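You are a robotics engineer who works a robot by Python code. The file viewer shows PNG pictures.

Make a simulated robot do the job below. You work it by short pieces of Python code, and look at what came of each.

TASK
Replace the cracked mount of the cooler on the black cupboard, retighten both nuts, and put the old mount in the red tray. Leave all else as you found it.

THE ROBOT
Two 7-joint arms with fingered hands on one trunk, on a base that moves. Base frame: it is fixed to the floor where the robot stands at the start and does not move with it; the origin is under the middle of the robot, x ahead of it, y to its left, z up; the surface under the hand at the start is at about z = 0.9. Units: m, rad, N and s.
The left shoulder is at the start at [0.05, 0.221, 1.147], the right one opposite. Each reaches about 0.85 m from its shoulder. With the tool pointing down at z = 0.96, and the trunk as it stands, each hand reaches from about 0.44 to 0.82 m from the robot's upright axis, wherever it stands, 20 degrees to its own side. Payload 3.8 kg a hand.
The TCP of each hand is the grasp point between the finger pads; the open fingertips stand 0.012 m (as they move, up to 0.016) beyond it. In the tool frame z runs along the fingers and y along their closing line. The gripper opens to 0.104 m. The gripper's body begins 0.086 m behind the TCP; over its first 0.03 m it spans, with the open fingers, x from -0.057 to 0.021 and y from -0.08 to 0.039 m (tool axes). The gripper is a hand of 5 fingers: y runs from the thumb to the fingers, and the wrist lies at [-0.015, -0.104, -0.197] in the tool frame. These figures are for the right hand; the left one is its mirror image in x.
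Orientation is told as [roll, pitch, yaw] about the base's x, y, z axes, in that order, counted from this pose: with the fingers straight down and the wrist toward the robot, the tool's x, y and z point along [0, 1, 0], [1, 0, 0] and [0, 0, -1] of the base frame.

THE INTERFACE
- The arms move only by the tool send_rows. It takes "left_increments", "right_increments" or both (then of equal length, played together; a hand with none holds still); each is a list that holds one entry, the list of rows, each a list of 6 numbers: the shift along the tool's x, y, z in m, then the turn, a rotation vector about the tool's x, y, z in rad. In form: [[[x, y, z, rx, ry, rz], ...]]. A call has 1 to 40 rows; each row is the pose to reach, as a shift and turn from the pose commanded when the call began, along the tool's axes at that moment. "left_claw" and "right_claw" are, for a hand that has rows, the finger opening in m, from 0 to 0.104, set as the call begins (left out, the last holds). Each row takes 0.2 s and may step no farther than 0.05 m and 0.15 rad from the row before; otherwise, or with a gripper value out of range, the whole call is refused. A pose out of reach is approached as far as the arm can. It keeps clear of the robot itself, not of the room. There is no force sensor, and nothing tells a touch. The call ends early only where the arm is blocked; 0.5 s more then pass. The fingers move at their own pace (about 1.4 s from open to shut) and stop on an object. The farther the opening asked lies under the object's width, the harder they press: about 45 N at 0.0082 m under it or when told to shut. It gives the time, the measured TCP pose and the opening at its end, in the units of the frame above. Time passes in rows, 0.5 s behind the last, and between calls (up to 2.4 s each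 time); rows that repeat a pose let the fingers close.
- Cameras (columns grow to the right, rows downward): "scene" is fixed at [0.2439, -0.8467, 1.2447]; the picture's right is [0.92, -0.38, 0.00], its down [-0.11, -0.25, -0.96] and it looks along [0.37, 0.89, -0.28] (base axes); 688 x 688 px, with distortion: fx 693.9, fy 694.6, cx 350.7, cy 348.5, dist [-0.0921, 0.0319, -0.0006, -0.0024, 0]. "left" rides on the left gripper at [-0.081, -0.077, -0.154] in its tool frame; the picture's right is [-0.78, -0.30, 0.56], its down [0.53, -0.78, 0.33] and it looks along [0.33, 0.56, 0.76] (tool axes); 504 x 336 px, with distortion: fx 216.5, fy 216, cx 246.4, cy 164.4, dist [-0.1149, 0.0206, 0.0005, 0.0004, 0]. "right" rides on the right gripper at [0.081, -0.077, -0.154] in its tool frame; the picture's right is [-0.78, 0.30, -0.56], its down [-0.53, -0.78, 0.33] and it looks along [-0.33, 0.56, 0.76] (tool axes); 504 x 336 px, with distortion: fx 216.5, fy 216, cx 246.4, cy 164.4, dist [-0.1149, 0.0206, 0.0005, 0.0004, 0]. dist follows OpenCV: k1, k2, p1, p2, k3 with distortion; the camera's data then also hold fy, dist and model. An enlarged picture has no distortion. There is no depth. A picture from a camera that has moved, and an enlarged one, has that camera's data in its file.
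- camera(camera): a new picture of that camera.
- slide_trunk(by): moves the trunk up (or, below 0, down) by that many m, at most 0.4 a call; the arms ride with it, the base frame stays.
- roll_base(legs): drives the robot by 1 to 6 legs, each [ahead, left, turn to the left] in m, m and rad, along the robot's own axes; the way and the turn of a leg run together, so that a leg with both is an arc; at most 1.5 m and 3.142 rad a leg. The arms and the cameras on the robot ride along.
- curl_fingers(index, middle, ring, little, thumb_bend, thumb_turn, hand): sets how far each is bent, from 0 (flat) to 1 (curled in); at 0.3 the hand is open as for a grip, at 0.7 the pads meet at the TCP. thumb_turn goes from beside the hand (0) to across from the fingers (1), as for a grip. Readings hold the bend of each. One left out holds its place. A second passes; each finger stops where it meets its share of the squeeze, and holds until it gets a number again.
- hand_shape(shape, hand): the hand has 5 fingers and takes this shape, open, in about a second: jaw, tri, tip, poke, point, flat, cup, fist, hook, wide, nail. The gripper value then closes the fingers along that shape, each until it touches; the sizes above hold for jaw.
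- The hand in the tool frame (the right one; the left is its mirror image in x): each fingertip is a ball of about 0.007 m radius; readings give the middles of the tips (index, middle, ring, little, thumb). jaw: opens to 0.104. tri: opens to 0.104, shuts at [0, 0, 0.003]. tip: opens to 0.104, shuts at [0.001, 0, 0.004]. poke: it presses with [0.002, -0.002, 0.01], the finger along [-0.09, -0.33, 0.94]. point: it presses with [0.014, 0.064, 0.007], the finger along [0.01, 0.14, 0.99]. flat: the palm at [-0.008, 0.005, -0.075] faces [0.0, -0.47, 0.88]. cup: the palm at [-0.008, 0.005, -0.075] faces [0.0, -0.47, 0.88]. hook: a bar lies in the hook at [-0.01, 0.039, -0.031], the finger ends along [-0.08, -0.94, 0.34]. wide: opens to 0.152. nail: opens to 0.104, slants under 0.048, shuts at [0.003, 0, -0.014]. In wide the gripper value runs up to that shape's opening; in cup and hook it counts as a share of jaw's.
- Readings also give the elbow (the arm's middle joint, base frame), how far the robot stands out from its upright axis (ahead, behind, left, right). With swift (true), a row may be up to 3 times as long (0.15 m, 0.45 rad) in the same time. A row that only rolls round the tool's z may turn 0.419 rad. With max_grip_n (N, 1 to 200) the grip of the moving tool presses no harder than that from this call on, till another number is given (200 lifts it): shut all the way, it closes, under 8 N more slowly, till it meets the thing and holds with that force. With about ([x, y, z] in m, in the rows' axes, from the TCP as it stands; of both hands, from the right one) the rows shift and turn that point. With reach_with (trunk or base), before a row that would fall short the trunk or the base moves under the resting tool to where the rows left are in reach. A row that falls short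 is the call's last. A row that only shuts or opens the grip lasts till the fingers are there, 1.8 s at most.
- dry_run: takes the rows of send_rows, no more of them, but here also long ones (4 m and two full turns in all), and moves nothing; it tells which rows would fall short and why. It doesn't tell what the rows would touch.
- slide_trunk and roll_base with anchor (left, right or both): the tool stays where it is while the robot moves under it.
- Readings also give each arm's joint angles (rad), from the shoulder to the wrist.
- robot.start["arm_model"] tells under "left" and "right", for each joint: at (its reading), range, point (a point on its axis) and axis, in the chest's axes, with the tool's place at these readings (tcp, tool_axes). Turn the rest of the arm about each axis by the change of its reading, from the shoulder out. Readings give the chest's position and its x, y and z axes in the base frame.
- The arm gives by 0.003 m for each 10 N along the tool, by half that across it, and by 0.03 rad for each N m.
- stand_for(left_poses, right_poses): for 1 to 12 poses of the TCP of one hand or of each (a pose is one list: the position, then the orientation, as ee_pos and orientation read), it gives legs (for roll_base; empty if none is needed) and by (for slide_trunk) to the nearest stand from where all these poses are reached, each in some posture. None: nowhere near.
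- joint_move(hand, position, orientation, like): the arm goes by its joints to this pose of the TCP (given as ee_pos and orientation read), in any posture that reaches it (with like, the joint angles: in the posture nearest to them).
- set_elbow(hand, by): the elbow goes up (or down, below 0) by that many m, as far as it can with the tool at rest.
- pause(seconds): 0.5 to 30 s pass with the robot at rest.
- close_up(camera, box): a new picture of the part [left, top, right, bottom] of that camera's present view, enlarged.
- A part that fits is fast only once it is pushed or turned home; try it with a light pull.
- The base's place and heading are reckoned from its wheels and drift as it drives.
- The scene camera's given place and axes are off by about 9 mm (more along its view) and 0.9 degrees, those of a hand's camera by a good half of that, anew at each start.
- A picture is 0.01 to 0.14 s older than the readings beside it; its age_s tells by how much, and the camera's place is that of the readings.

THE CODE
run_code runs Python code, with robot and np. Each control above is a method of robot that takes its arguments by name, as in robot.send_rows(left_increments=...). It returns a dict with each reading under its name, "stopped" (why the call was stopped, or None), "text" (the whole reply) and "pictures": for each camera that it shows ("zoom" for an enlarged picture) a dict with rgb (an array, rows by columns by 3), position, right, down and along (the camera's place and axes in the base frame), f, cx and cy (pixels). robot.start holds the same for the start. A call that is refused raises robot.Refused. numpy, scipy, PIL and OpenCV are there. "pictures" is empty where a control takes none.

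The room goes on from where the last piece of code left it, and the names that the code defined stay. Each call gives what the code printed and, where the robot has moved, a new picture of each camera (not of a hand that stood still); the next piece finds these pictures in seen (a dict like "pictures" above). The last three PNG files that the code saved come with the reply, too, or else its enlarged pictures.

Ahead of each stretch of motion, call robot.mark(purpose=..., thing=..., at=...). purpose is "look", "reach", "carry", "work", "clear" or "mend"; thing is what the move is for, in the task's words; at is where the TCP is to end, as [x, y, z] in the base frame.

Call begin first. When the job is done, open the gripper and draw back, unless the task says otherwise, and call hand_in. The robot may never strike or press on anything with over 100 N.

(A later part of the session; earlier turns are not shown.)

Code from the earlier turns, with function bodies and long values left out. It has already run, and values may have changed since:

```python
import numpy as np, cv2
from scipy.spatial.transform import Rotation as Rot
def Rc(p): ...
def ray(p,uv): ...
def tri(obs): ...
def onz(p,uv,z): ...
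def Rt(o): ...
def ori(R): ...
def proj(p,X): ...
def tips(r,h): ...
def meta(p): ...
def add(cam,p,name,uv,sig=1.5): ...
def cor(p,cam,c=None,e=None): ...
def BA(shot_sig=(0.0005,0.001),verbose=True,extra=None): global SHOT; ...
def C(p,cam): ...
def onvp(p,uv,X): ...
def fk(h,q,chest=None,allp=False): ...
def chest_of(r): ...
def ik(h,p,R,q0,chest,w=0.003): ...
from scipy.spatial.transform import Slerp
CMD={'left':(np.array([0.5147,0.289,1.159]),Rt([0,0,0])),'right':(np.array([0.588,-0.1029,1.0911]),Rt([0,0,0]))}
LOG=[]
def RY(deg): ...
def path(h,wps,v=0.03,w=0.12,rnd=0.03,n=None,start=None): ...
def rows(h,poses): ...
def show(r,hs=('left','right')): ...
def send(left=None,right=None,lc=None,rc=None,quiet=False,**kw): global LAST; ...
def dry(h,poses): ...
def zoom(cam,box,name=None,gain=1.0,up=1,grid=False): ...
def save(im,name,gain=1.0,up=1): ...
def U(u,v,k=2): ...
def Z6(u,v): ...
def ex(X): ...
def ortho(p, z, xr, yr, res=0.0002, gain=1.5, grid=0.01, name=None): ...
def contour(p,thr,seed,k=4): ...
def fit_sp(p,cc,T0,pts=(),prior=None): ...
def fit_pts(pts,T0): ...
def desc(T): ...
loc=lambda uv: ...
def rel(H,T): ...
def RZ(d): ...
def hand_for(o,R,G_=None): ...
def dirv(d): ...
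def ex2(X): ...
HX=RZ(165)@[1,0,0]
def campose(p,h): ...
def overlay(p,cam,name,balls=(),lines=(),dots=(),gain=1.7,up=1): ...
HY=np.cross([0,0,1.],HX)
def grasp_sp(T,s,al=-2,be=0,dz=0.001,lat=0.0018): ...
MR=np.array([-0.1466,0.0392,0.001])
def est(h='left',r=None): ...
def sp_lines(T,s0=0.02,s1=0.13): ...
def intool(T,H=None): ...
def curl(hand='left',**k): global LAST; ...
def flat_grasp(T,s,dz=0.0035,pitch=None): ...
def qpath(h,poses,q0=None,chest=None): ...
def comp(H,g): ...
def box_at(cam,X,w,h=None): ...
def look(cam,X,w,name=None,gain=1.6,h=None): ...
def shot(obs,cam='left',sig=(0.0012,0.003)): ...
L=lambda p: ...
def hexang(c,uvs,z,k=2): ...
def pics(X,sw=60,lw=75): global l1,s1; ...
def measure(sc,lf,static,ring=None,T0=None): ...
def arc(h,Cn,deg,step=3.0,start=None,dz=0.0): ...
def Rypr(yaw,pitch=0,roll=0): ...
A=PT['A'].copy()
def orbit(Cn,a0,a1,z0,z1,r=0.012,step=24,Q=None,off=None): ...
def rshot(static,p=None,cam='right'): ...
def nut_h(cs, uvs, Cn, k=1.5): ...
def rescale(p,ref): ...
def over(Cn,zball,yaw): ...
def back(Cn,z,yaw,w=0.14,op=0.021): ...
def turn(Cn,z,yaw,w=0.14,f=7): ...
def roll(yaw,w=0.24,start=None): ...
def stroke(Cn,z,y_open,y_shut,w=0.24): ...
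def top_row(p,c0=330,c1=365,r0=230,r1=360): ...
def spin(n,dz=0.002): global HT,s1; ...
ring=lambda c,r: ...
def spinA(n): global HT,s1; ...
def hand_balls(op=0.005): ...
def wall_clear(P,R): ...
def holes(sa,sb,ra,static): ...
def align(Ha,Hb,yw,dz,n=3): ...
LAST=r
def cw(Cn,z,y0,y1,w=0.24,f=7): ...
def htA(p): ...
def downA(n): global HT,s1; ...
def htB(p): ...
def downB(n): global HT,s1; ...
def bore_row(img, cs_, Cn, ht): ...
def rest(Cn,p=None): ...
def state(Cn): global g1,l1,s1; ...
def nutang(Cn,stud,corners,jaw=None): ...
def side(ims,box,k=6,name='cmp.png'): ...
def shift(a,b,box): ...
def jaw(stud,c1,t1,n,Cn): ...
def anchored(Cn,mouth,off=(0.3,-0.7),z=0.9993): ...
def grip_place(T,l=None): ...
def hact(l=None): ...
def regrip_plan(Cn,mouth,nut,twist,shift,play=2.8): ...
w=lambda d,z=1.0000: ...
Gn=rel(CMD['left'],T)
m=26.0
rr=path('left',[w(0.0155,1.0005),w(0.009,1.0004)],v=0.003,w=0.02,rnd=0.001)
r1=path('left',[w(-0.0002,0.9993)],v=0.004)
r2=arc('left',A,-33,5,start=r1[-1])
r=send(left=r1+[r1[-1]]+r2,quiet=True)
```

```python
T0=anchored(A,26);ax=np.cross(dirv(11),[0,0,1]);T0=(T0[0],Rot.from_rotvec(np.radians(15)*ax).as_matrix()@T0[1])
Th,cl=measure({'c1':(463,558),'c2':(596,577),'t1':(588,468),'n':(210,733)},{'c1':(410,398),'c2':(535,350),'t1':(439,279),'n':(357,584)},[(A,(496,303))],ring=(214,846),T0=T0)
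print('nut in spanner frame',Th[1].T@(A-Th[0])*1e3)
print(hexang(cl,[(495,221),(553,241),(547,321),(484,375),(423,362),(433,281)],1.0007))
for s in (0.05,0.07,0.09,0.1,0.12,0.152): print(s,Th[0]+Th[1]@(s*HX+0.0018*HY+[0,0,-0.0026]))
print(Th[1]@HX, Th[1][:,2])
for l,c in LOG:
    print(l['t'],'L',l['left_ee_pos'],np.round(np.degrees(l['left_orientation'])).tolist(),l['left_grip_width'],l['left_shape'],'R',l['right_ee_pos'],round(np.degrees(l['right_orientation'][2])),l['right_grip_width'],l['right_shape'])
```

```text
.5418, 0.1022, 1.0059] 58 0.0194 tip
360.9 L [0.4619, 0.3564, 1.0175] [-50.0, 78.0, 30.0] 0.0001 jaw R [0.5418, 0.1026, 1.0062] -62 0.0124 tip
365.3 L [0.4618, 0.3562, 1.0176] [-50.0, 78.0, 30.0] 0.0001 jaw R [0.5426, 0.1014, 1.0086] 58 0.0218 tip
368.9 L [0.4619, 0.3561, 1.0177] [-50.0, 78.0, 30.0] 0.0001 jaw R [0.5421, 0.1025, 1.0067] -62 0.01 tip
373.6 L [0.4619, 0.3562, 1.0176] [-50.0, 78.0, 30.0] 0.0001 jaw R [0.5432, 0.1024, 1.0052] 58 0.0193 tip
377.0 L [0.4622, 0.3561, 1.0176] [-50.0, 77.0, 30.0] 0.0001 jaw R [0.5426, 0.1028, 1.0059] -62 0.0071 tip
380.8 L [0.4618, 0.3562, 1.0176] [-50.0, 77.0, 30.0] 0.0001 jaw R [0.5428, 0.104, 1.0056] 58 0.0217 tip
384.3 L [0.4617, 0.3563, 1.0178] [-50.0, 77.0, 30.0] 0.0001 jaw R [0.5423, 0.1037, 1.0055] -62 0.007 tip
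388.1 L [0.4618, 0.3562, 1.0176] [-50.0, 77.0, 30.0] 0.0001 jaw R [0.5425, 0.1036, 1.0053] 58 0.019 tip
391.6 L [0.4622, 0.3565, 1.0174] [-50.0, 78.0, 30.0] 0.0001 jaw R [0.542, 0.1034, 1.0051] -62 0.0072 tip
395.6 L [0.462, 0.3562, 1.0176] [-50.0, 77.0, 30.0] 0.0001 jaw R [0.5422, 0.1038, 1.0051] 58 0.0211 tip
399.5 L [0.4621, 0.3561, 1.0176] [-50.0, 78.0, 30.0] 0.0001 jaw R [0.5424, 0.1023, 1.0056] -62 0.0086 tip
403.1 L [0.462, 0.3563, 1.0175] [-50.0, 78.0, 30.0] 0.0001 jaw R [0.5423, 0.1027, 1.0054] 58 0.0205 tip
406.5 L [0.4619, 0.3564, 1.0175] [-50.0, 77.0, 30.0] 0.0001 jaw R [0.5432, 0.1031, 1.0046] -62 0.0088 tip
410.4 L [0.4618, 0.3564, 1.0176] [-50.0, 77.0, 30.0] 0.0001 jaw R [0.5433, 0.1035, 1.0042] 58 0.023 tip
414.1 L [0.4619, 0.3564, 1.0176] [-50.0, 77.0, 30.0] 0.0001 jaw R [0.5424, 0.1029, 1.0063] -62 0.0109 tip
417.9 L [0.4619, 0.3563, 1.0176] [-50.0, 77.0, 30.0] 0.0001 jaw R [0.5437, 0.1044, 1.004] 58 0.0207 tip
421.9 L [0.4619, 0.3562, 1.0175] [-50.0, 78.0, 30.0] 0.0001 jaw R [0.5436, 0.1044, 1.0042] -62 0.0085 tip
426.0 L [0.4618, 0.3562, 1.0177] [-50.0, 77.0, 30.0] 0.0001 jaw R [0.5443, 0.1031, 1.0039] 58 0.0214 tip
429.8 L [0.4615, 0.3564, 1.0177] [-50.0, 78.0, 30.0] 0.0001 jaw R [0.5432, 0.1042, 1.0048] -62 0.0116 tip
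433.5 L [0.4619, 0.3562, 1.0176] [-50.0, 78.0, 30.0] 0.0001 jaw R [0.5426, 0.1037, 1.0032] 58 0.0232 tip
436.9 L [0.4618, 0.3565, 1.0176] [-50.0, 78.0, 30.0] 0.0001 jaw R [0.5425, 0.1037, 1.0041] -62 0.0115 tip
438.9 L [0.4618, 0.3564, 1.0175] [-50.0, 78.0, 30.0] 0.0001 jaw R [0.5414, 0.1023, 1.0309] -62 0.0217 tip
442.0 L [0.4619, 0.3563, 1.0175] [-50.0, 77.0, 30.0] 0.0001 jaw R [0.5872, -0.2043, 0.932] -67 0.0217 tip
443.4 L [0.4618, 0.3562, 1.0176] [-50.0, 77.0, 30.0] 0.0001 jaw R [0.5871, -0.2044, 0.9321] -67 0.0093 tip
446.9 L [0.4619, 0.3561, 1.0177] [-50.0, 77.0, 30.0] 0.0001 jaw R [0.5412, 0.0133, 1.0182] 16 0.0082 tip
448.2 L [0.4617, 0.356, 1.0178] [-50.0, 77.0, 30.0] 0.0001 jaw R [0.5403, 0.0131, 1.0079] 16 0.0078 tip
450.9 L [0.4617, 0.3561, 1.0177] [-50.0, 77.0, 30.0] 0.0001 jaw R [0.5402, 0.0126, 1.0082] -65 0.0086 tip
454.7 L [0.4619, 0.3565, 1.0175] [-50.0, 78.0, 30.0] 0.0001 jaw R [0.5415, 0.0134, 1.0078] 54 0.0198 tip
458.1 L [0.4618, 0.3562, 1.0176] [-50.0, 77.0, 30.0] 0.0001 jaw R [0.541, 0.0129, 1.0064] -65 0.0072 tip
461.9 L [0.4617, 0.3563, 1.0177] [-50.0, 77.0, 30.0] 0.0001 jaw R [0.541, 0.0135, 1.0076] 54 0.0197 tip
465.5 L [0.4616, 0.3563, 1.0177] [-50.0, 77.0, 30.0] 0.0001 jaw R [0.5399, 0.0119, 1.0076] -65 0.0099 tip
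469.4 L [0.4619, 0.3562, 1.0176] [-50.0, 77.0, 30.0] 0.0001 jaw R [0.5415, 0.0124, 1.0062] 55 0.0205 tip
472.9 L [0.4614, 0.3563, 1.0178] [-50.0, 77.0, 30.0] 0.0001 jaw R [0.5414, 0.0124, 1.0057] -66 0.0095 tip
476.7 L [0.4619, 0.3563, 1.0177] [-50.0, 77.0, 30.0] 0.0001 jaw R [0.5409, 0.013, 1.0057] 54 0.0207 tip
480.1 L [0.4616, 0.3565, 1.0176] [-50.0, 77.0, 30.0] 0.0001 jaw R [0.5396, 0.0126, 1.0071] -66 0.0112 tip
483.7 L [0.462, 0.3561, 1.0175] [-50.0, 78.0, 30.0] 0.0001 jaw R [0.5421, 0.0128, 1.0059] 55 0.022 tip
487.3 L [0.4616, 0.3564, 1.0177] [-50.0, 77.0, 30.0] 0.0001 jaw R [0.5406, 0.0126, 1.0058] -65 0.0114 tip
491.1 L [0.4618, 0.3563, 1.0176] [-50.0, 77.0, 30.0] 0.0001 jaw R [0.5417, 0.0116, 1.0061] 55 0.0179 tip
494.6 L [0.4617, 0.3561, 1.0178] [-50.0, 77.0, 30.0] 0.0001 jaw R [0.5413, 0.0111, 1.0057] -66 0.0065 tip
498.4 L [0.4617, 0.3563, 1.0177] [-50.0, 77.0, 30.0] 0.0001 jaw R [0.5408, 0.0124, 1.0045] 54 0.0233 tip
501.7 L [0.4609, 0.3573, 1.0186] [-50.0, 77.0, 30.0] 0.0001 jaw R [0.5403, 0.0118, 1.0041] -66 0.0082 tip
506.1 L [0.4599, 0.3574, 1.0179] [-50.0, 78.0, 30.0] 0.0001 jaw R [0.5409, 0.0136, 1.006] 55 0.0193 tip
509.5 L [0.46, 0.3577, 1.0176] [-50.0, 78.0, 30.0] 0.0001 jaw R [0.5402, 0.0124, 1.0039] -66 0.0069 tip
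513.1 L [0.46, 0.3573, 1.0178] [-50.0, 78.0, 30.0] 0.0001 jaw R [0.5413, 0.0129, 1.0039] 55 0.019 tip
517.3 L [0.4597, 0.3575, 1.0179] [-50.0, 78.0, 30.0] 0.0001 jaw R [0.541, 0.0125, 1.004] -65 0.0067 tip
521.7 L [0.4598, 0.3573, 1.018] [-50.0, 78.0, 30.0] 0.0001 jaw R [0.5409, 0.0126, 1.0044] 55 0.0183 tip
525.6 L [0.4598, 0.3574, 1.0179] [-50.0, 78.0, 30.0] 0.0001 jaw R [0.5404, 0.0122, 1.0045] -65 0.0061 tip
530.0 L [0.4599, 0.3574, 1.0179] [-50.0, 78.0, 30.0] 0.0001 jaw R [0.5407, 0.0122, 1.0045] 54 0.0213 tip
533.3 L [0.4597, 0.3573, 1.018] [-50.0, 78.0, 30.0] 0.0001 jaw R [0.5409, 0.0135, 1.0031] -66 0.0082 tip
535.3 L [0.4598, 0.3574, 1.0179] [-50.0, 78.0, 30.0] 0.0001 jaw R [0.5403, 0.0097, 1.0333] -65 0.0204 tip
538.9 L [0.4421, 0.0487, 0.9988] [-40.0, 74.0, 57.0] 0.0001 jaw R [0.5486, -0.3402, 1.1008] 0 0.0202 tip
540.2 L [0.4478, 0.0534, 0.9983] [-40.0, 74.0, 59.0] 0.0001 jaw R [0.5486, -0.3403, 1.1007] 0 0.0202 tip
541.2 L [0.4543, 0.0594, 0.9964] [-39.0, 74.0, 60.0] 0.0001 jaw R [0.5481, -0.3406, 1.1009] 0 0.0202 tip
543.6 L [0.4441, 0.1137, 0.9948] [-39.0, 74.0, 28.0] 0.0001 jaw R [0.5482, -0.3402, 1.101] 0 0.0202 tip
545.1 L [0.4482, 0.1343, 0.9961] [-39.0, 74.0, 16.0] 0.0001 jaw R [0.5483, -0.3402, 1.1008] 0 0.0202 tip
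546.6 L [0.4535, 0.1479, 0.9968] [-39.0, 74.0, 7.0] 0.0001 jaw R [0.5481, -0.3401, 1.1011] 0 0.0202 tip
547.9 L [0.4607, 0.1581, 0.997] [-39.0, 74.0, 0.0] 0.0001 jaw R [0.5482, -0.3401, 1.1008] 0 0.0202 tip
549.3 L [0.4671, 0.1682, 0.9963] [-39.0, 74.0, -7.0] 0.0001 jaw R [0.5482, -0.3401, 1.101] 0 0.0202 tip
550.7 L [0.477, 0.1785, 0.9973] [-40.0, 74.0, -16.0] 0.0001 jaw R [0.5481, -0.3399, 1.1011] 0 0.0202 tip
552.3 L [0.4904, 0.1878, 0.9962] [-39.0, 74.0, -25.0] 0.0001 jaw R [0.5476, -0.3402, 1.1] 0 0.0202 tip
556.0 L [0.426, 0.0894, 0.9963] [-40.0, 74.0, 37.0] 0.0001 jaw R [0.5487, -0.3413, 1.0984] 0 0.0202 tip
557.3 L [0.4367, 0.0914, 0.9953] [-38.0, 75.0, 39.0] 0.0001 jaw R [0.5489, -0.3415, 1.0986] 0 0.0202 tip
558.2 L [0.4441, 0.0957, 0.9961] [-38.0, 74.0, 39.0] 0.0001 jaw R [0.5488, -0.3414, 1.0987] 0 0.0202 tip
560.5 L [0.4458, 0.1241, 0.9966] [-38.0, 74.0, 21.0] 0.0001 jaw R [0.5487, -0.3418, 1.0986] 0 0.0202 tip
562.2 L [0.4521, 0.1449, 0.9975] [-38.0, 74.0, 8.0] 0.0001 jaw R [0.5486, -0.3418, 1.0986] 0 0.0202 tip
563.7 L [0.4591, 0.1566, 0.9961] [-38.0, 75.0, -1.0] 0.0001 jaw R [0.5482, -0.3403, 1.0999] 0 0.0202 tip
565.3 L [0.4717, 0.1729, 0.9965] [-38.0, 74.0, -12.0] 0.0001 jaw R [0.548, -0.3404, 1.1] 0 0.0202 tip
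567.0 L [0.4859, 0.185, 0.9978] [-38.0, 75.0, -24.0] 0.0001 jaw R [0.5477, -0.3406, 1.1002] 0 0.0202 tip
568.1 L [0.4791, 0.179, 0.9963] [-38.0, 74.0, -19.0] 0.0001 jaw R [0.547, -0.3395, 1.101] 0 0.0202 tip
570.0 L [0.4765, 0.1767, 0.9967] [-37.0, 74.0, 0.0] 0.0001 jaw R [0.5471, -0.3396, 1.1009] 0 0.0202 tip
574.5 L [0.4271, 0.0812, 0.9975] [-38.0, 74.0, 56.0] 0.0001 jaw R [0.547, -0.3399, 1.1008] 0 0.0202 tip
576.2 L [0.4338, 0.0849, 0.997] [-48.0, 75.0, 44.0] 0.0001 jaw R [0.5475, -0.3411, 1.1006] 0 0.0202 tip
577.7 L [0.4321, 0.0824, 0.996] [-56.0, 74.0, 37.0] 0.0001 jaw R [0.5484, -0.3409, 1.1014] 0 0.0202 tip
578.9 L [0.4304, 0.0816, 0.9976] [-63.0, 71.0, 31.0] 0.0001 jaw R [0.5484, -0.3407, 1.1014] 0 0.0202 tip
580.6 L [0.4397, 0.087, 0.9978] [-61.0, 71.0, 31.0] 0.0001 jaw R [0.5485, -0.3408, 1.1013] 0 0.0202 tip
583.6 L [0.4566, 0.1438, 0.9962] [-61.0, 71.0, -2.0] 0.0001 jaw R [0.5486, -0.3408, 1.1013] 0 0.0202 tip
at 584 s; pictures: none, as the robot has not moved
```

```python
print(desc(Th));print('nut in spanner frame',Th[1].T@(A-Th[0])*1e3)
print(hexang(cl,[(495,221),(553,241),(547,321),(484,375),(423,362),(433,281)],1.0007))
for s in (0.05,0.07,0.09,0.1,0.12,0.152): print(s,Th[0]+Th[1]@(s*HX+0.0018*HY+[0,0,-0.0026]))
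print(Th[1]@HX, Th[1][:,2])
for l,c in LOG:
    if l['t']<135: print(l['t'],'L',l['left_ee_pos'],np.round(np.degrees(l['left_orientation'])).astype(int).tolist(),l['left_grip_width'],l['left_shape'],'dev',np.round((np.array(l['left_ee_pos'])-c['left'][0])*1e3,1),'R',np.round(l['right_ee_pos'],2))
```

```text
centre [0.5389 0.1014 1.0004] roll -3.1 pitch -15.8 mouth 27.8
nut in spanner frame [ 4.2034 -0.2223  0.0215]
[0.5424 0.1031 1.0007] [0.0076 0.0074 0.008  0.0074 0.0077 0.0075]
24.606551972144583
0.05 [0.493  0.0897 0.984 ]
0.07 [0.4742 0.0856 0.9785]
0.09 [0.4554 0.0816 0.973 ]
0.1 [0.446  0.0795 0.9703]
0.12 [0.4272 0.0755 0.9647]
0.152 [0.3972 0.069  0.9559]
[-0.9395 -0.2036 -0.2756] [-0.2648 -0.0792  0.961 ]
1.9 L [0.4775, 0.3357, 1.0208] [0, 0, 0] 0.0495 jaw dev [-0.5  0.7  0.8] R [ 0.59 -0.1   1.09]
3.7 L [0.4756, 0.3229, 0.9189] [0, 0, -1] 0.0356 jaw dev [-0.4  0.4 -0.6] R [ 0.59 -0.1   1.09]
5.7 L [0.4754, 0.3223, 0.9199] [0, 0, -2] 0.0034 jaw dev [-0.6 -0.2  0.4] R [ 0.59 -0.1   1.09]
8.3 L [0.5123, 0.1934, 1.0033] [1, -7, 1] 0.0 jaw dev [ 0.3 -0.2  0.6] R [ 0.55 -0.34  1.1 ]
11.1 L [0.4863, 0.3249, 0.9177] [-10, -7, -36] 0.0241 jaw dev [ 0.2 -0.5  2.2] R [ 0.55 -0.34  1.1 ]
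11.7 L [0.487, 0.3246, 0.9178] [-10, -5, -36] 0.0248 jaw dev [ 0.8 -0.9  1.6] R [ 0.55 -0.34  1.1 ]
13.1 L [0.4868, 0.3251, 0.9182] [-10, -5, -36] 0.0085 jaw dev [ 0.6 -0.4  2. ] R [ 0.55 -0.34  1.1 ]
14.6 L [0.4861, 0.3253, 0.9168] [-10, -5, -36] 0.016 jaw dev [0.  0.1 2.7] R [ 0.55 -0.34  1.1 ]
15.6 L [0.4852, 0.3268, 0.9176] [-10, -4, -36] 0.0072 jaw dev [-0.9  1.6  3.5] R [ 0.55 -0.34  1.1 ]
17.0 L [0.4856, 0.3264, 0.9337] [-10, -5, -37] 0.0069 jaw dev [-0.5  1.2 -0.4] R [ 0.55 -0.34  1.1 ]
18.3 L [0.4855, 0.3269, 0.9175] [-10, -5, -39] 0.0155 jaw dev [ 0.1  2.4 -0.9] R [ 0.55 -0.34  1.1 ]
19.5 L [0.4841, 0.3268, 0.9221] [-10, -5, -39] 0.0081 jaw dev [-1.3  2.3  3.7] R [ 0.55 -0.34  1.1 ]
20.4 L [0.4839, 0.3255, 0.9359] [-10, -5, -39] 0.0074 jaw dev [-1.5  1.  -0.5] R [ 0.55 -0.34  1.1 ]
22.1 L [0.4406, 0.2716, 0.9486] [-7, -6, -39] 0.0316 jaw dev [-0.5  0.9 -0.7] R [ 0.55 -0.34  1.1 ]
23.3 L [0.441, 0.2693, 0.9239] [-7, -6, -37] 0.0275 jaw dev [-1.1  0.7  2.2] R [ 0.55 -0.34  1.1 ]
24.7 L [0.4411, 0.2694, 0.9239] [-7, -6, -37] 0.0117 jaw dev [-1.   0.8  2.2] R [ 0.55 -0.34  1.1 ]
28.1 L [0.4844, 0.3367, 0.9177] [-8, 0, -34] 0.0209 jaw dev [-1.   2.4 -0.6] R [ 0.55 -0.34  1.1 ]
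28.7 L [0.4857, 0.3348, 0.9188] [-8, 0, -34] 0.0209 jaw dev [-1.2  1.5  0.5] R [ 0.55 -0.34  1.1 ]
30.1 L [0.4872, 0.3338, 0.9195] [-8, 0, -34] 0.0001 jaw dev [0.3 0.5 1.2] R [ 0.55 -0.34  1.1 ]
31.4 L [0.4874, 0.3356, 0.9486] [-8, 0, -34] 0.0001 jaw dev [0.5 2.3 0.3] R [ 0.55 -0.34  1.1 ]
35.9 L [0.4051, 0.1382, 1.0062] [-68, 70, 9] 0.0001 jaw dev [0.  0.6 2.8] R [ 0.55 -0.34  1.1 ]
37.5 L [0.4182, 0.1356, 0.9964] [-73, 77, 3] 0.0001 jaw dev [-1.1  1.3  0.8] R [ 0.55 -0.34  1.1 ]
39.0 L [0.425, 0.1339, 0.9952] [-86, 81, -11] 0.0001 jaw dev [-1.5  0.7  0. ] R [ 0.55 -0.34  1.1 ]
40.6 L [0.4427, 0.1343, 0.9961] [-82, 81, -8] 0.0001 jaw dev [-0.2  0.5  0.5] R [ 0.55 -0.34  1.1 ]
41.5 L [0.4426, 0.1343, 0.9961] [-82, 81, -8] 0.0001 jaw dev [-0.3  0.5  0.5] R [ 0.55 -0.34  1.1 ]
43.4 L [0.4213, 0.1376, 0.9948] [-46, 83, 21] 0.0001 jaw dev [-0.4  1.1 -0.2] R [ 0.55 -0.34  1.1 ]
44.9 L [0.4345, 0.1349, 0.9957] [-48, 83, 18] 0.0001 jaw dev [-5.   1.5 -0.6] R [ 0.55 -0.34  1.1 ]
46.1 L [0.4294, 0.1316, 0.9962] [-55, 80, 14] 0.0001 jaw dev [-2.3  1.  -0.2] R [ 0.55 -0.34  1.1 ]
47.6 L [0.4389, 0.1306, 0.9965] [-53, 80, 15] 0.0001 jaw dev [-1.   1.1 -0.2] R [ 0.55 -0.34  1.1 ]
48.7 L [0.4473, 0.1307, 0.9965] [-53, 80, 15] 0.0001 jaw dev [-1.4  1.4 -0.2] R [ 0.55 -0.34  1.1 ]
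49.8 L [0.443, 0.1145, 0.9974] [-52, 80, 26] 0.0001 jaw dev [-2.6  1.9  0.7] R [ 0.55 -0.34  1.1 ]
51.6 L [0.4497, 0.0709, 0.9966] [-51, 80, 52] 0.0001 jaw dev [-0.8  0.2 -0.1] R [ 0.55 -0.34  1.1 ]
53.4 L [0.471, 0.0346, 0.9956] [-53, 80, 75] 0.0001 jaw dev [-1.7 -0.2 -1.1] R [ 0.55 -0.34  1.1 ]
57.7 L [0.4248, 0.0407, 0.9991] [-53, 80, 15] 0.0001 jaw dev [-1.5  1.   0.4] R [ 0.55 -0.34  1.1 ]
58.9 L [0.4374, 0.041, 0.9976] [-49, 78, 17] 0.0001 jaw dev [-0.5  0.1  0.1] R [ 0.55 -0.34  1.1 ]
60.0 L [0.4457, 0.0415, 0.9973] [-49, 78, 17] 0.0001 jaw dev [-1.4  0.9  0.6] R [ 0.55 -0.34  1.1 ]
63.7 L [0.4646, -0.0476, 0.9959] [-50, 78, 73] 0.0001 jaw dev [-0.8  1.5 -0.8] R [ 0.55 -0.34  1.1 ]
69.6 L [0.4625, 0.3569, 1.0174] [-50, 78, 30] 0.0001 jaw dev [-0.1  1.6  0.5] R [0.53 0.01 1.02]
74.0 L [0.461, 0.3564, 1.0164] [-50, 78, 30] 0.0001 jaw dev [-1.6  1.1 -0.5] R [0.52 0.01 1.01]
77.7 L [0.4611, 0.3565, 1.0163] [-50, 78, 30] 0.0001 jaw dev [-1.5  1.2 -0.6] R [0.52 0.02 1.  ]
79.5 L [0.4611, 0.3563, 1.0163] [-50, 78, 30] 0.0001 jaw dev [-1.5  1.  -0.6] R [0.54 0.01 1.  ]
82.1 L [0.4609, 0.3562, 1.0164] [-50, 78, 30] 0.0001 jaw dev [-1.7  0.9 -0.5] R [0.54 0.01 1.  ]
85.9 L [0.4612, 0.3563, 1.0164] [-50, 78, 30] 0.0001 jaw dev [-1.4  1.  -0.5] R [0.54 0.01 1.  ]
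91.0 L [0.4608, 0.3563, 1.0164] [-50, 78, 30] 0.0001 jaw dev [-1.8  1.  -0.5] R [0.54 0.01 1.  ]
95.7 L [0.4607, 0.3566, 1.0163] [-50, 78, 30] 0.0001 jaw dev [-1.9  1.3 -0.6] R [0.54 0.01 1.01]
100.4 L [0.4611, 0.3564, 1.0163] [-50, 78, 30] 0.0001 jaw dev [-1.5  1.1 -0.6] R [0.54 0.01 1.  ]
105.2 L [0.461, 0.3565, 1.0159] [-50, 77, 30] 0.0001 jaw dev [-1.6  1.2 -1. ] R [0.54 0.01 1.  ]
110.0 L [0.461, 0.3563, 1.0164] [-50, 78, 30] 0.0001 jaw dev [-1.6  1.  -0.5] R [0.54 0.01 1.01]
114.4 L [0.4613, 0.3565, 1.0161] [-50, 78, 30] 0.0001 jaw dev [-1.3  1.2 -0.8] R [0.54 0.01 1.  ]
119.4 L [0.4609, 0.3563, 1.0164] [-50, 78, 30] 0.0001 jaw dev [-1.7  1.  -0.5] R [0.54 0.01 1.01]
123.9 L [0.461, 0.3561, 1.0164] [-50, 77, 30] 0.0001 jaw dev [-1.6  0.8 -0.5] R [0.54 0.01 1.01]
128.7 L [0.461, 0.3565, 1.0162] [-50, 78, 30] 0.0001 jaw dev [-1.6  1.2 -0.7] R [0.54 0.01 1.01]
132.3 L [0.461, 0.3562, 1.0164] [-50, 78, 30] 0.0001 jaw dev [-1.6  0.9 -0.5] R [0.54 0.01 1.01]
at 584 s; pictures: none, as the robot has not moved
```

```python
def make_G(along=0.102,zc=-0.0003,twist_z=0.03,n=np.array([-0.165,-0.963,-0.213]),yc=-0.001):
    n=n/np.linalg.norm(n);e=np.array([1.,0,twist_z]);e[1]=-(n[0]*e[0]+n[2]*e[2])/n[1];e/=np.linalg.norm(e)
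    Rs=np.c_[HX,HY,[0,0,1]];Rg=np.c_[e,np.cross(n,e),n]@Rs.T
    return np.array([0.0022,yc,zc])-Rg@(along*HX+0.0018*HY+[0,0,-0.0026]),Rg
G2=make_G();print(G2,np.linalg.det(G2[1]))
for nm,t in (('thumb',[0.0006,-0.0052,0.0031]),('index',[-0.0057,0.0042,0.0037]),('middle',[0.0112,0.0031,0.0041]),('ring',[0.027,0.0021,-0.001])):
    x=G2[1].T@(np.array(t)-G2[0]);print(nm,np.round([1e3*x@HX,1e3*(x@HY-0.0018),1e3*x[2]],1))
Hg=hand_for(Th[0]+0.0015*Th[1][:,2],Th[1],G2);print(Hg[0],np.degrees(Rot.from_matrix(Hg[1]@CMD['left'][1].T).magnitude()))
back=-(Th[1]@HY);print(back)
for x in(-0.024,0.058):
  for y in(-0.06,0.045):
    for z in(-0.09,-0.03,0.011): print((x,y,z),Hg[0]+Hg[1]@np.array([x,y,z]))
rr=path('left',[(Hg[0]+0.028*back,Hg[1]),Hg],v=0.016,w=0.12,rnd=0.008);print(len(rr))
for p,Q in rr:
    x=Th[1].T@(p-Th[0]);print(np.round([1e3*x@HX,1e3*(x@HY-0.0018),1e3*x[2]],1))
d=dry('left',rr)
```

```text
(array([-0.0985,  0.0147, -0.0056]), array([[-0.9336,  0.3182, -0.165 ],
       [ 0.2222,  0.1524, -0.963 ],
       [-0.2813, -0.9357, -0.213 ]])) 0.9999999999999998
thumb [101.3   4.3   1. ]
index [93.4  3.4 -7.2]
middle [110.3   2.9  -9. ]
ring [125.8  -2.9  -9.5]
[0.4462 0.0793 0.9711] 43.49661883635532
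[-0.2175  0.9758  0.0205]
(-0.024, -0.06, -0.09) [0.4235 0.1484 1.0548]
(-0.024, -0.06, -0.03) [0.4379 0.0918 1.0408]
(-0.024, -0.06, 0.011) [0.4478 0.0532 1.0312]
(-0.024, 0.045, -0.09) [0.4628 0.1811 0.9631]
(-0.024, 0.045, -0.03) [0.4773 0.1246 0.9491]
(-0.024, 0.045, 0.011) [0.4872 0.0859 0.9396]
(0.058, -0.06, -0.09) [0.3501 0.1383 1.0196]
(0.058, -0.06, -0.03) [0.3645 0.0817 1.0057]
(0.058, -0.06, 0.011) [0.3744 0.0431 0.9961]
(0.058, 0.045, -0.09) [0.3894 0.171  0.928 ]
(0.058, 0.045, -0.03) [0.4039 0.1145 0.914 ]
(0.058, 0.045, 0.011) [0.4138 0.0758 0.9044]
10
[ 72.4 -58.6  13.8]
[ 76.  -54.5  11.8]
[ 80.4 -49.6   9.3]
[ 84.8 -44.6   6.8]
[ 89.2 -39.7   4.3]
[ 93.5 -34.7   1.8]
[ 97.9 -29.7  -0.7]
[ 99.7 -18.8  -1.8]
[99.7 -6.1 -1.8]
[99.7  0.2 -1.8]
every row is in reach
left fingertips at the last pose, as now bent (base frame): [[0.454, 0.079, 0.969], [0.438, 0.077, 0.965], [0.422, 0.078, 0.958], [0.406, 0.089, 0.952], [0.446, 0.079, 0.972]]
at 584 s; pictures: scene
```

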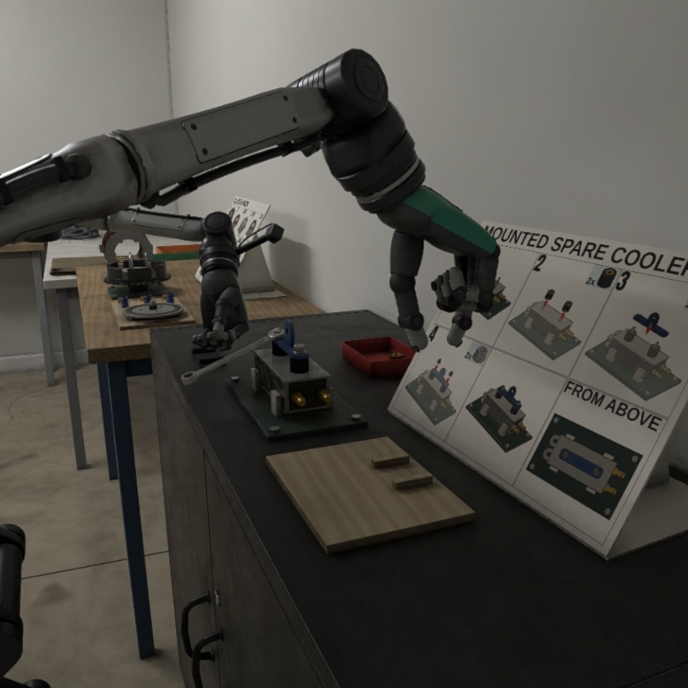

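```python
Hc=(Hg[0]-np.array([-0.0005,0.001,0.0002]),Hg[1])
rr=path('left',[(Hc[0]+0.028*back,Hc[1]),Hc],v=0.016,w=0.12,rnd=0.008)
robot.mark(purpose='mend',thing='spanner (slipped from the fingers, hangs on the left nut)',at=[float(x) for x in Hc[0]])
r=send(left=rr,lc=0.026,quiet=True);print(r['stopped'],r['t'],r['left_fingertips'])
est('left');grip_place(Th)
g1=look('scene',Th[0]+Th[1]@(0.075*HX),170,'g1.png')
print('ring pred',np.round((proj(C(g1,'scene'),Th[0]+Th[1]@MR)[0]+.5)*1.5-.5))
s1=look('scene',A-0.008*dirv(m),50,'s1.png');a2=look('left',Hc[0],130,'a2.png')
```

```text
None 586.0 [[-0.0059, 0.021, 0.0042], [0.0107, 0.02, 0.0037], [0.027, 0.0215, 0.0002], [0.0435, 0.0222, -0.0123], [0.0, -0.021, 0.0028]]
dev mm cam [1.3 1.  0.5] fk [0.  0.1 0.6] ee [0.4 0.7 1.9]
thumb,index,middle,ring (along, across [+ = front edge], height): [102.7   7.9  18.7] [ 89.4   1.3 -21. ] [105.9  -0.2 -22.7] [121.6  -5.  -26.2]
ring pred [233. 654.]
at 586 s; pictures: scene, left, g1.png, s1.png, a2.png
```

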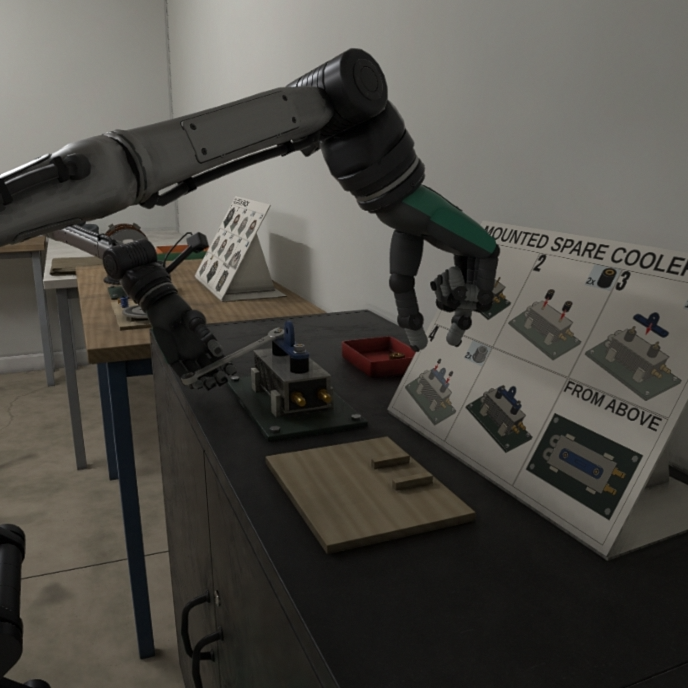

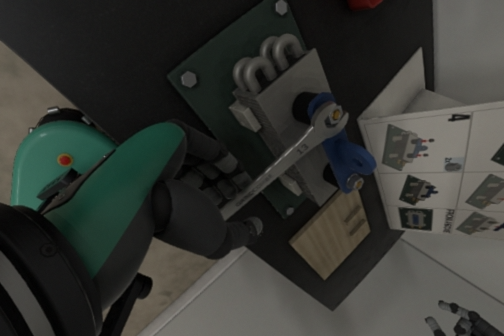

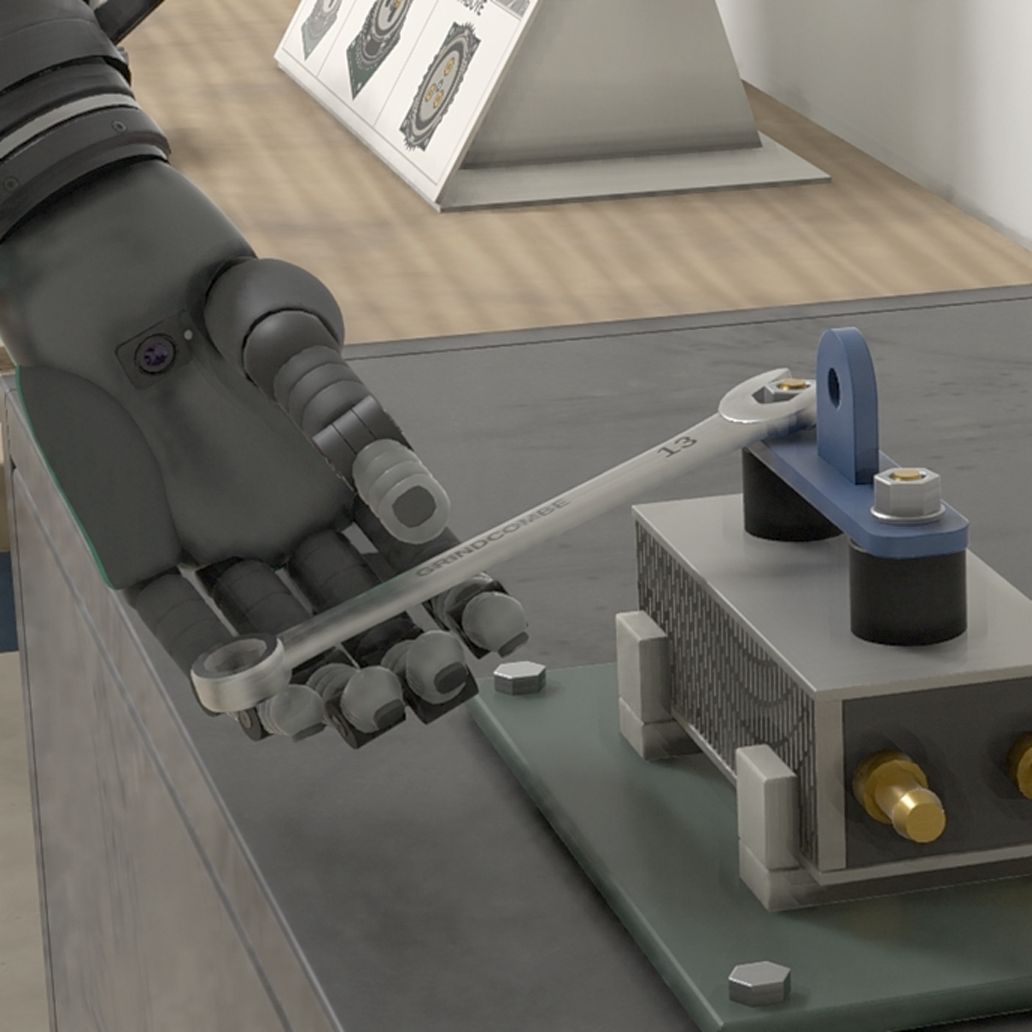

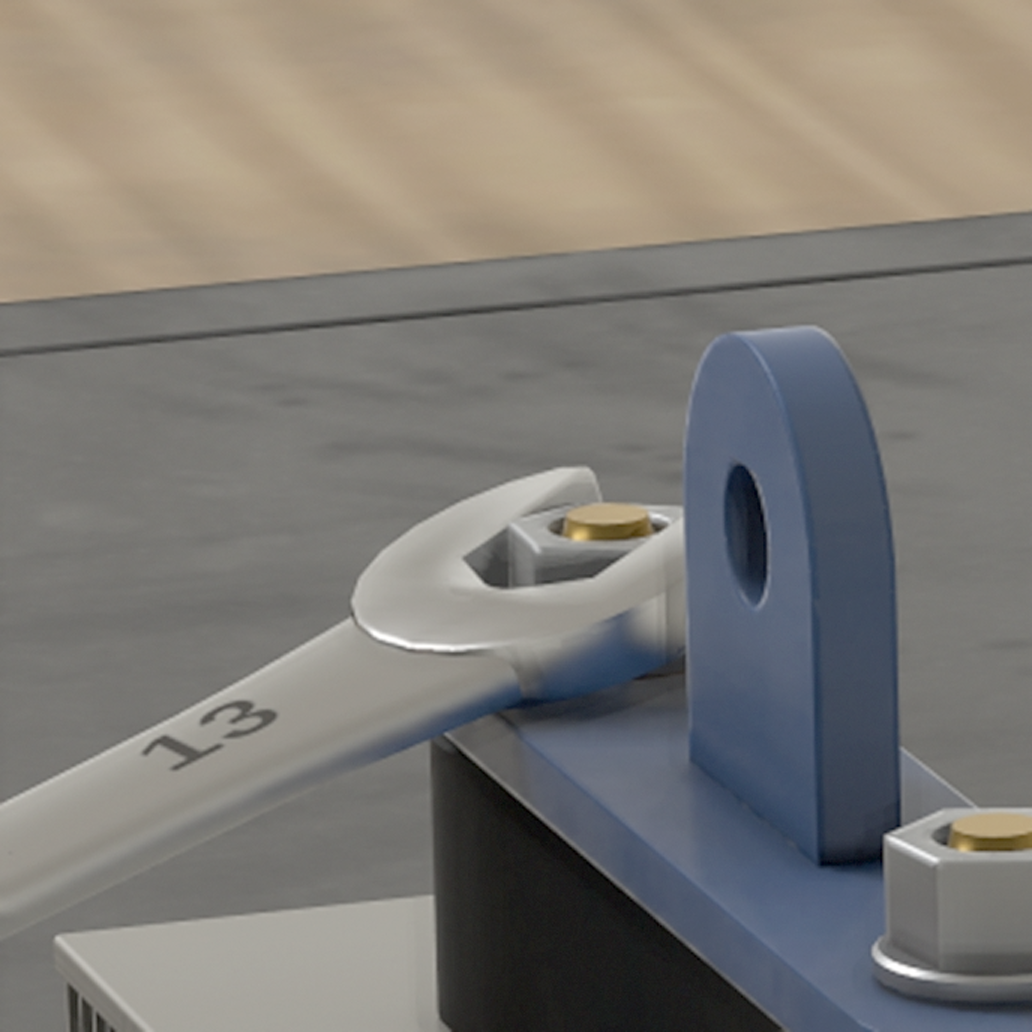

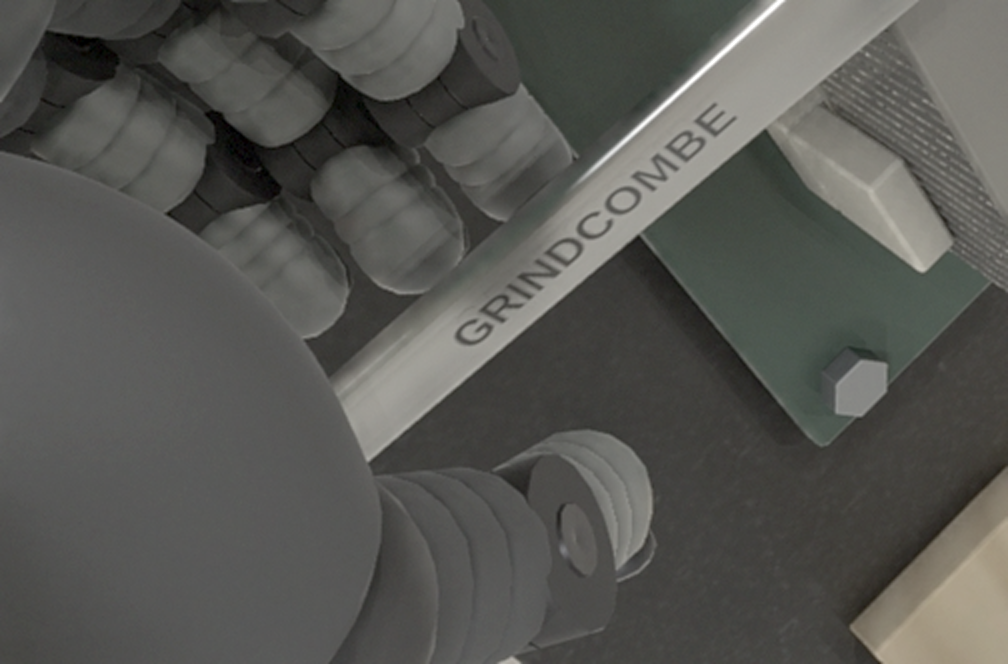

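```python
ca=C(a2,'left')
H=campose(a2,'left')
print(H[0],Hg[0])
for i in (0,1,2,4):
    X=H[0]+H[1]@np.array(LAST['left_fingertips'][i]);print(i,np.round((proj(ca,X)[0]+.5)*2-.5))
for s in (0.07,0.085,0.1,0.115):
    print(s,[np.round((proj(ca,Th[0]+Th[1]@(s*HX+(0.0018+d)*HY+[0,0,z]))[0]+.5)*2-.5).tolist() for d,z in((-0.0065,-0.0026),(0,-0.0008),(0.0065,-0.0026))])
```

```text
[0.448  0.0793 0.9714] [0.4462 0.0793 0.9711]
0 [521. 154.]
1 [419. 226.]
2 [303. 271.]
4 [584. 493.]
0.07 [[648.0, 131.0], [690.0, 166.0], [718.0, 179.0]]
0.085 [[551.0, 220.0], [593.0, 253.0], [624.0, 263.0]]
0.1 [[458.0, 305.0], [500.0, 336.0], [533.0, 343.0]]
0.115 [[368.0, 387.0], [412.0, 416.0], [446.0, 421.0]]
at 586 s; pictures: none, as the robot has not moved
```

```python
Hc2=(Hc[0]+0.0012*back,Hc[1])
r=send(left=[Hc2,Hc2,Hc2,Hc2],lc=0.0,max_grip_n=12,quiet=True);print(r['stopped'],r['t'],r['left_fingertips'],r['left_grip_width'])
est('left');grip_place(Th)
g1=look('scene',Th[0]+Th[1]@(0.075*HX),170,'g1.png')
print('ring pred',np.round((proj(C(g1,'scene'),Th[0]+Th[1]@MR)[0]+.5)*1.5-.5))
s1=look('scene',A-0.008*dirv(m),50,'s1.png');l1=look('left',A-0.008*dirv(m),110,'l1.png')
```

```text
None 587.2 [[-0.0063, 0.0081, 0.0039], [0.0112, 0.0059, 0.0039], [0.0271, 0.0042, 0.0011], [0.0411, 0.005, -0.0114], [0.0, -0.0092, 0.0031]] 0.0002
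dev mm cam [-0.5  0.2 -0.6] fk [-0.5  0.1  0.8] ee [-0.2  1.2  0.2]
thumb,index,middle,ring (along, across [+ = front edge], height): [101.2   4.3   6.8] [92.  2. -9.] [109.6   1.2  -9.8] [125.5  -2.2 -10.2]
ring pred [233. 654.]
at 587 s; pictures: scene, left, g1.png, s1.png, l1.png
```

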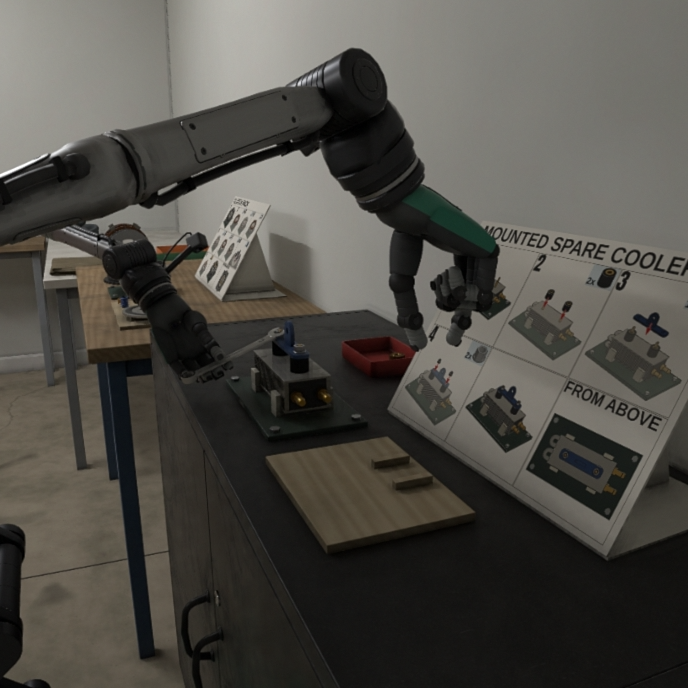

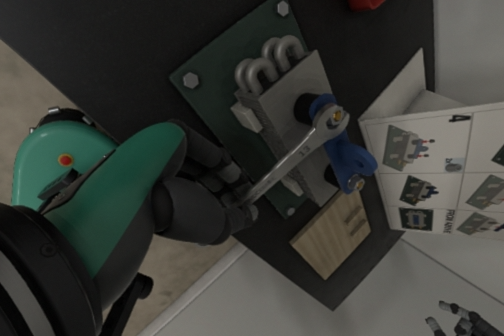

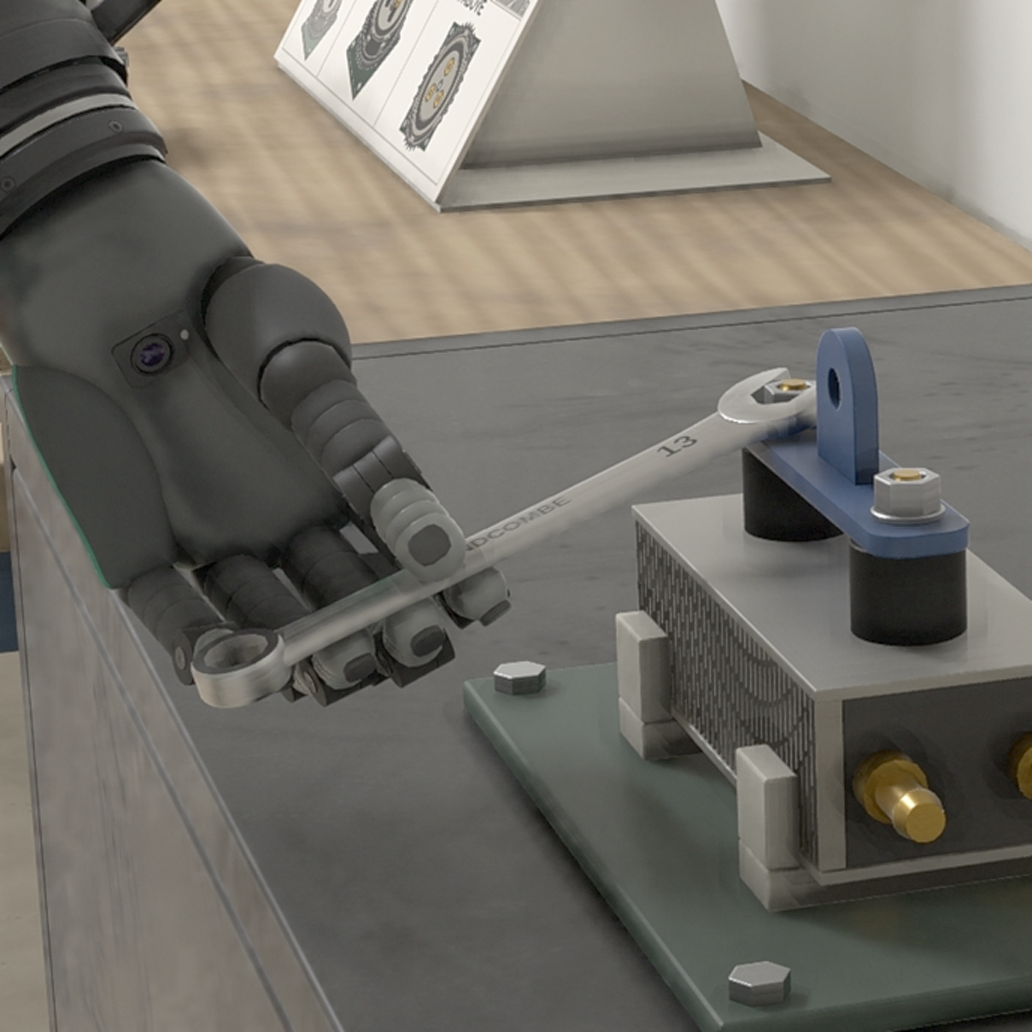

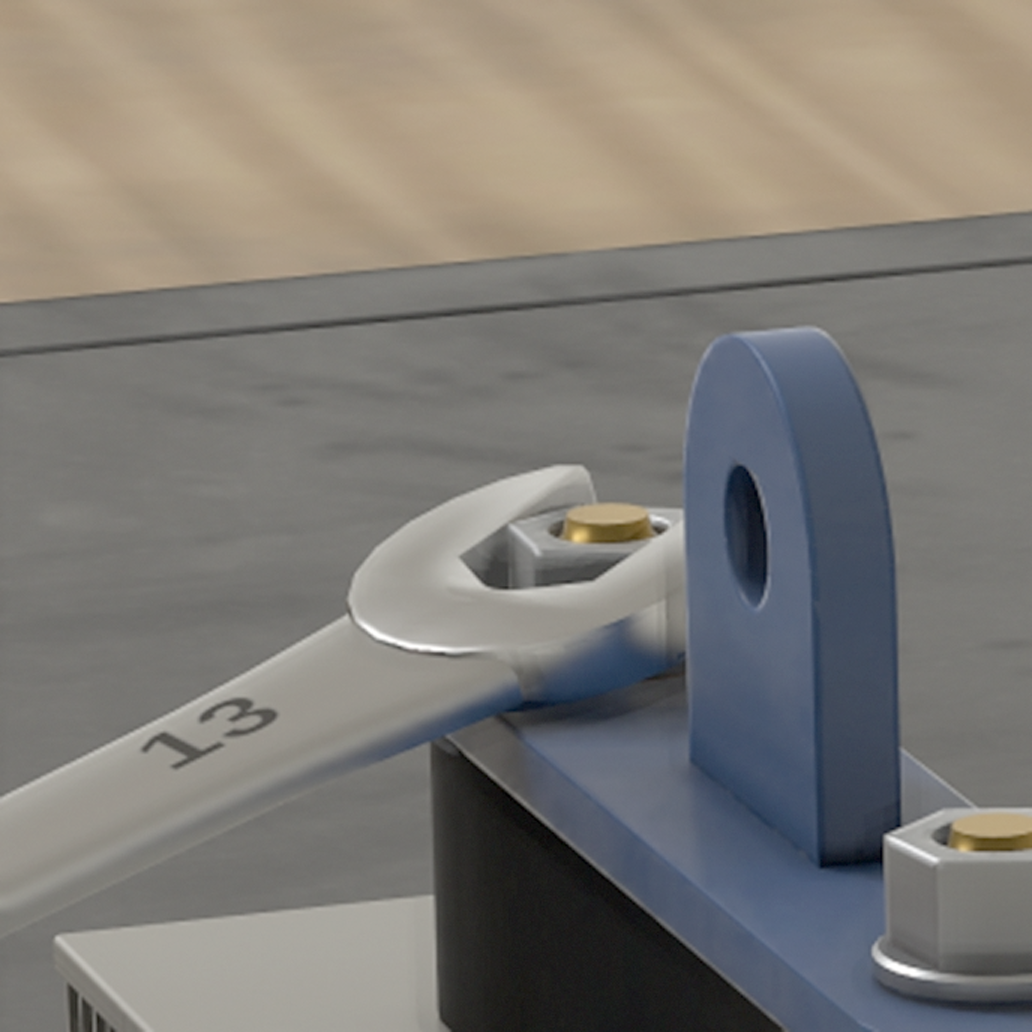

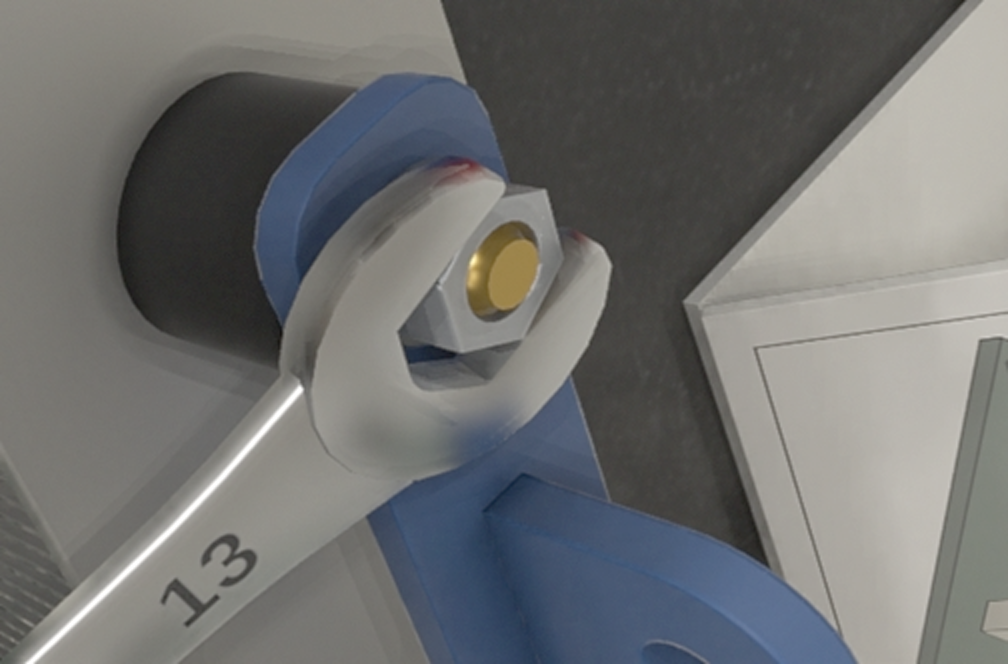

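```python
Th2,cl=measure({'c1':(458,558),'c2':(594,579),'t1':(583,466),'n':(209,732)},{'c1':(397,333),'t1':(506,183),'n':(210,580)},[(A,(512,275))],ring=(235,651),T0=Th)
G=rel(CMD['left'],Th2);m=26.0
print(G)
# levelling about the jaw centre
sl=Slerp([0,1],Rot.from_matrix([Th2[1],RZ(m)]))
c1_=np.r_[A[:2],0.9998]-0.0035*dirv(m)
ts=np.cumsum([0.5,1,1,1,1,0.5]);ts/=ts[-1]
rr=[hand_for(Th2[0]+(c1_-Th2[0])*t,sl(t).as_matrix()) for t in ts]
rr+=path('left',[w(0.0,0.9996)],v=0.003,start=rr[-1])
robot.mark(purpose='mend',thing='spanner level on the left nut',at=[float(x) for x in rr[-1][0]])
r=send(left=rr,quiet=True);print(r['stopped'],r['t'],len(rr),r['left_fingertips'])
state(A)
s1=look('scene',A-0.008*dirv(m),50,'s1.png')
```

```text
shot corr [ 1.046   0.1245  0.7351 -0.4032 -1.1082  0.7613] res [ 0.1 -0.1]
centre [0.5387 0.1014 1.0003] roll -1.9 pitch -15.3 mouth 28.7 [array([ 0.3, -0.2]), array([-1.2,  1.4]), array([-0.5, -0.1]), array([ 0.4, -1.8]), array([-1.4, -0.1]), array([-0.3,  1.6]), array([1.8, 0.8]), array([-0.9, -1. ])]
(array([-0.0978,  0.0158, -0.0052]), array([[-0.9276,  0.3278, -0.1791],
       [ 0.2308,  0.1259, -0.9648],
       [-0.2937, -0.9363, -0.1925]]))
None 589.6 9 [[-0.0057, 0.0081, 0.0038], [0.0105, 0.0051, 0.003], [0.027, 0.0027, 0.0012], [0.0419, 0.0033, -0.0118], [0.0005, -0.0064, 0.0032]]
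dev mm cam [-1.   0.9  1. ] fk [-1.   0.2  1.6] ee [-2.   0.8  0.9]
cmd mouth 26.0 hand lag mm (ccw +) -0.87 radial 1.19 tips [-0.0057, 0.0081, 0.0038] [0.0105, 0.0051, 0.003] [0.0005, -0.0064, 0.0032]
ring pred [148. 581.]
at 590 s; pictures: scene, left, l1.png, g1.png, s1.png
```

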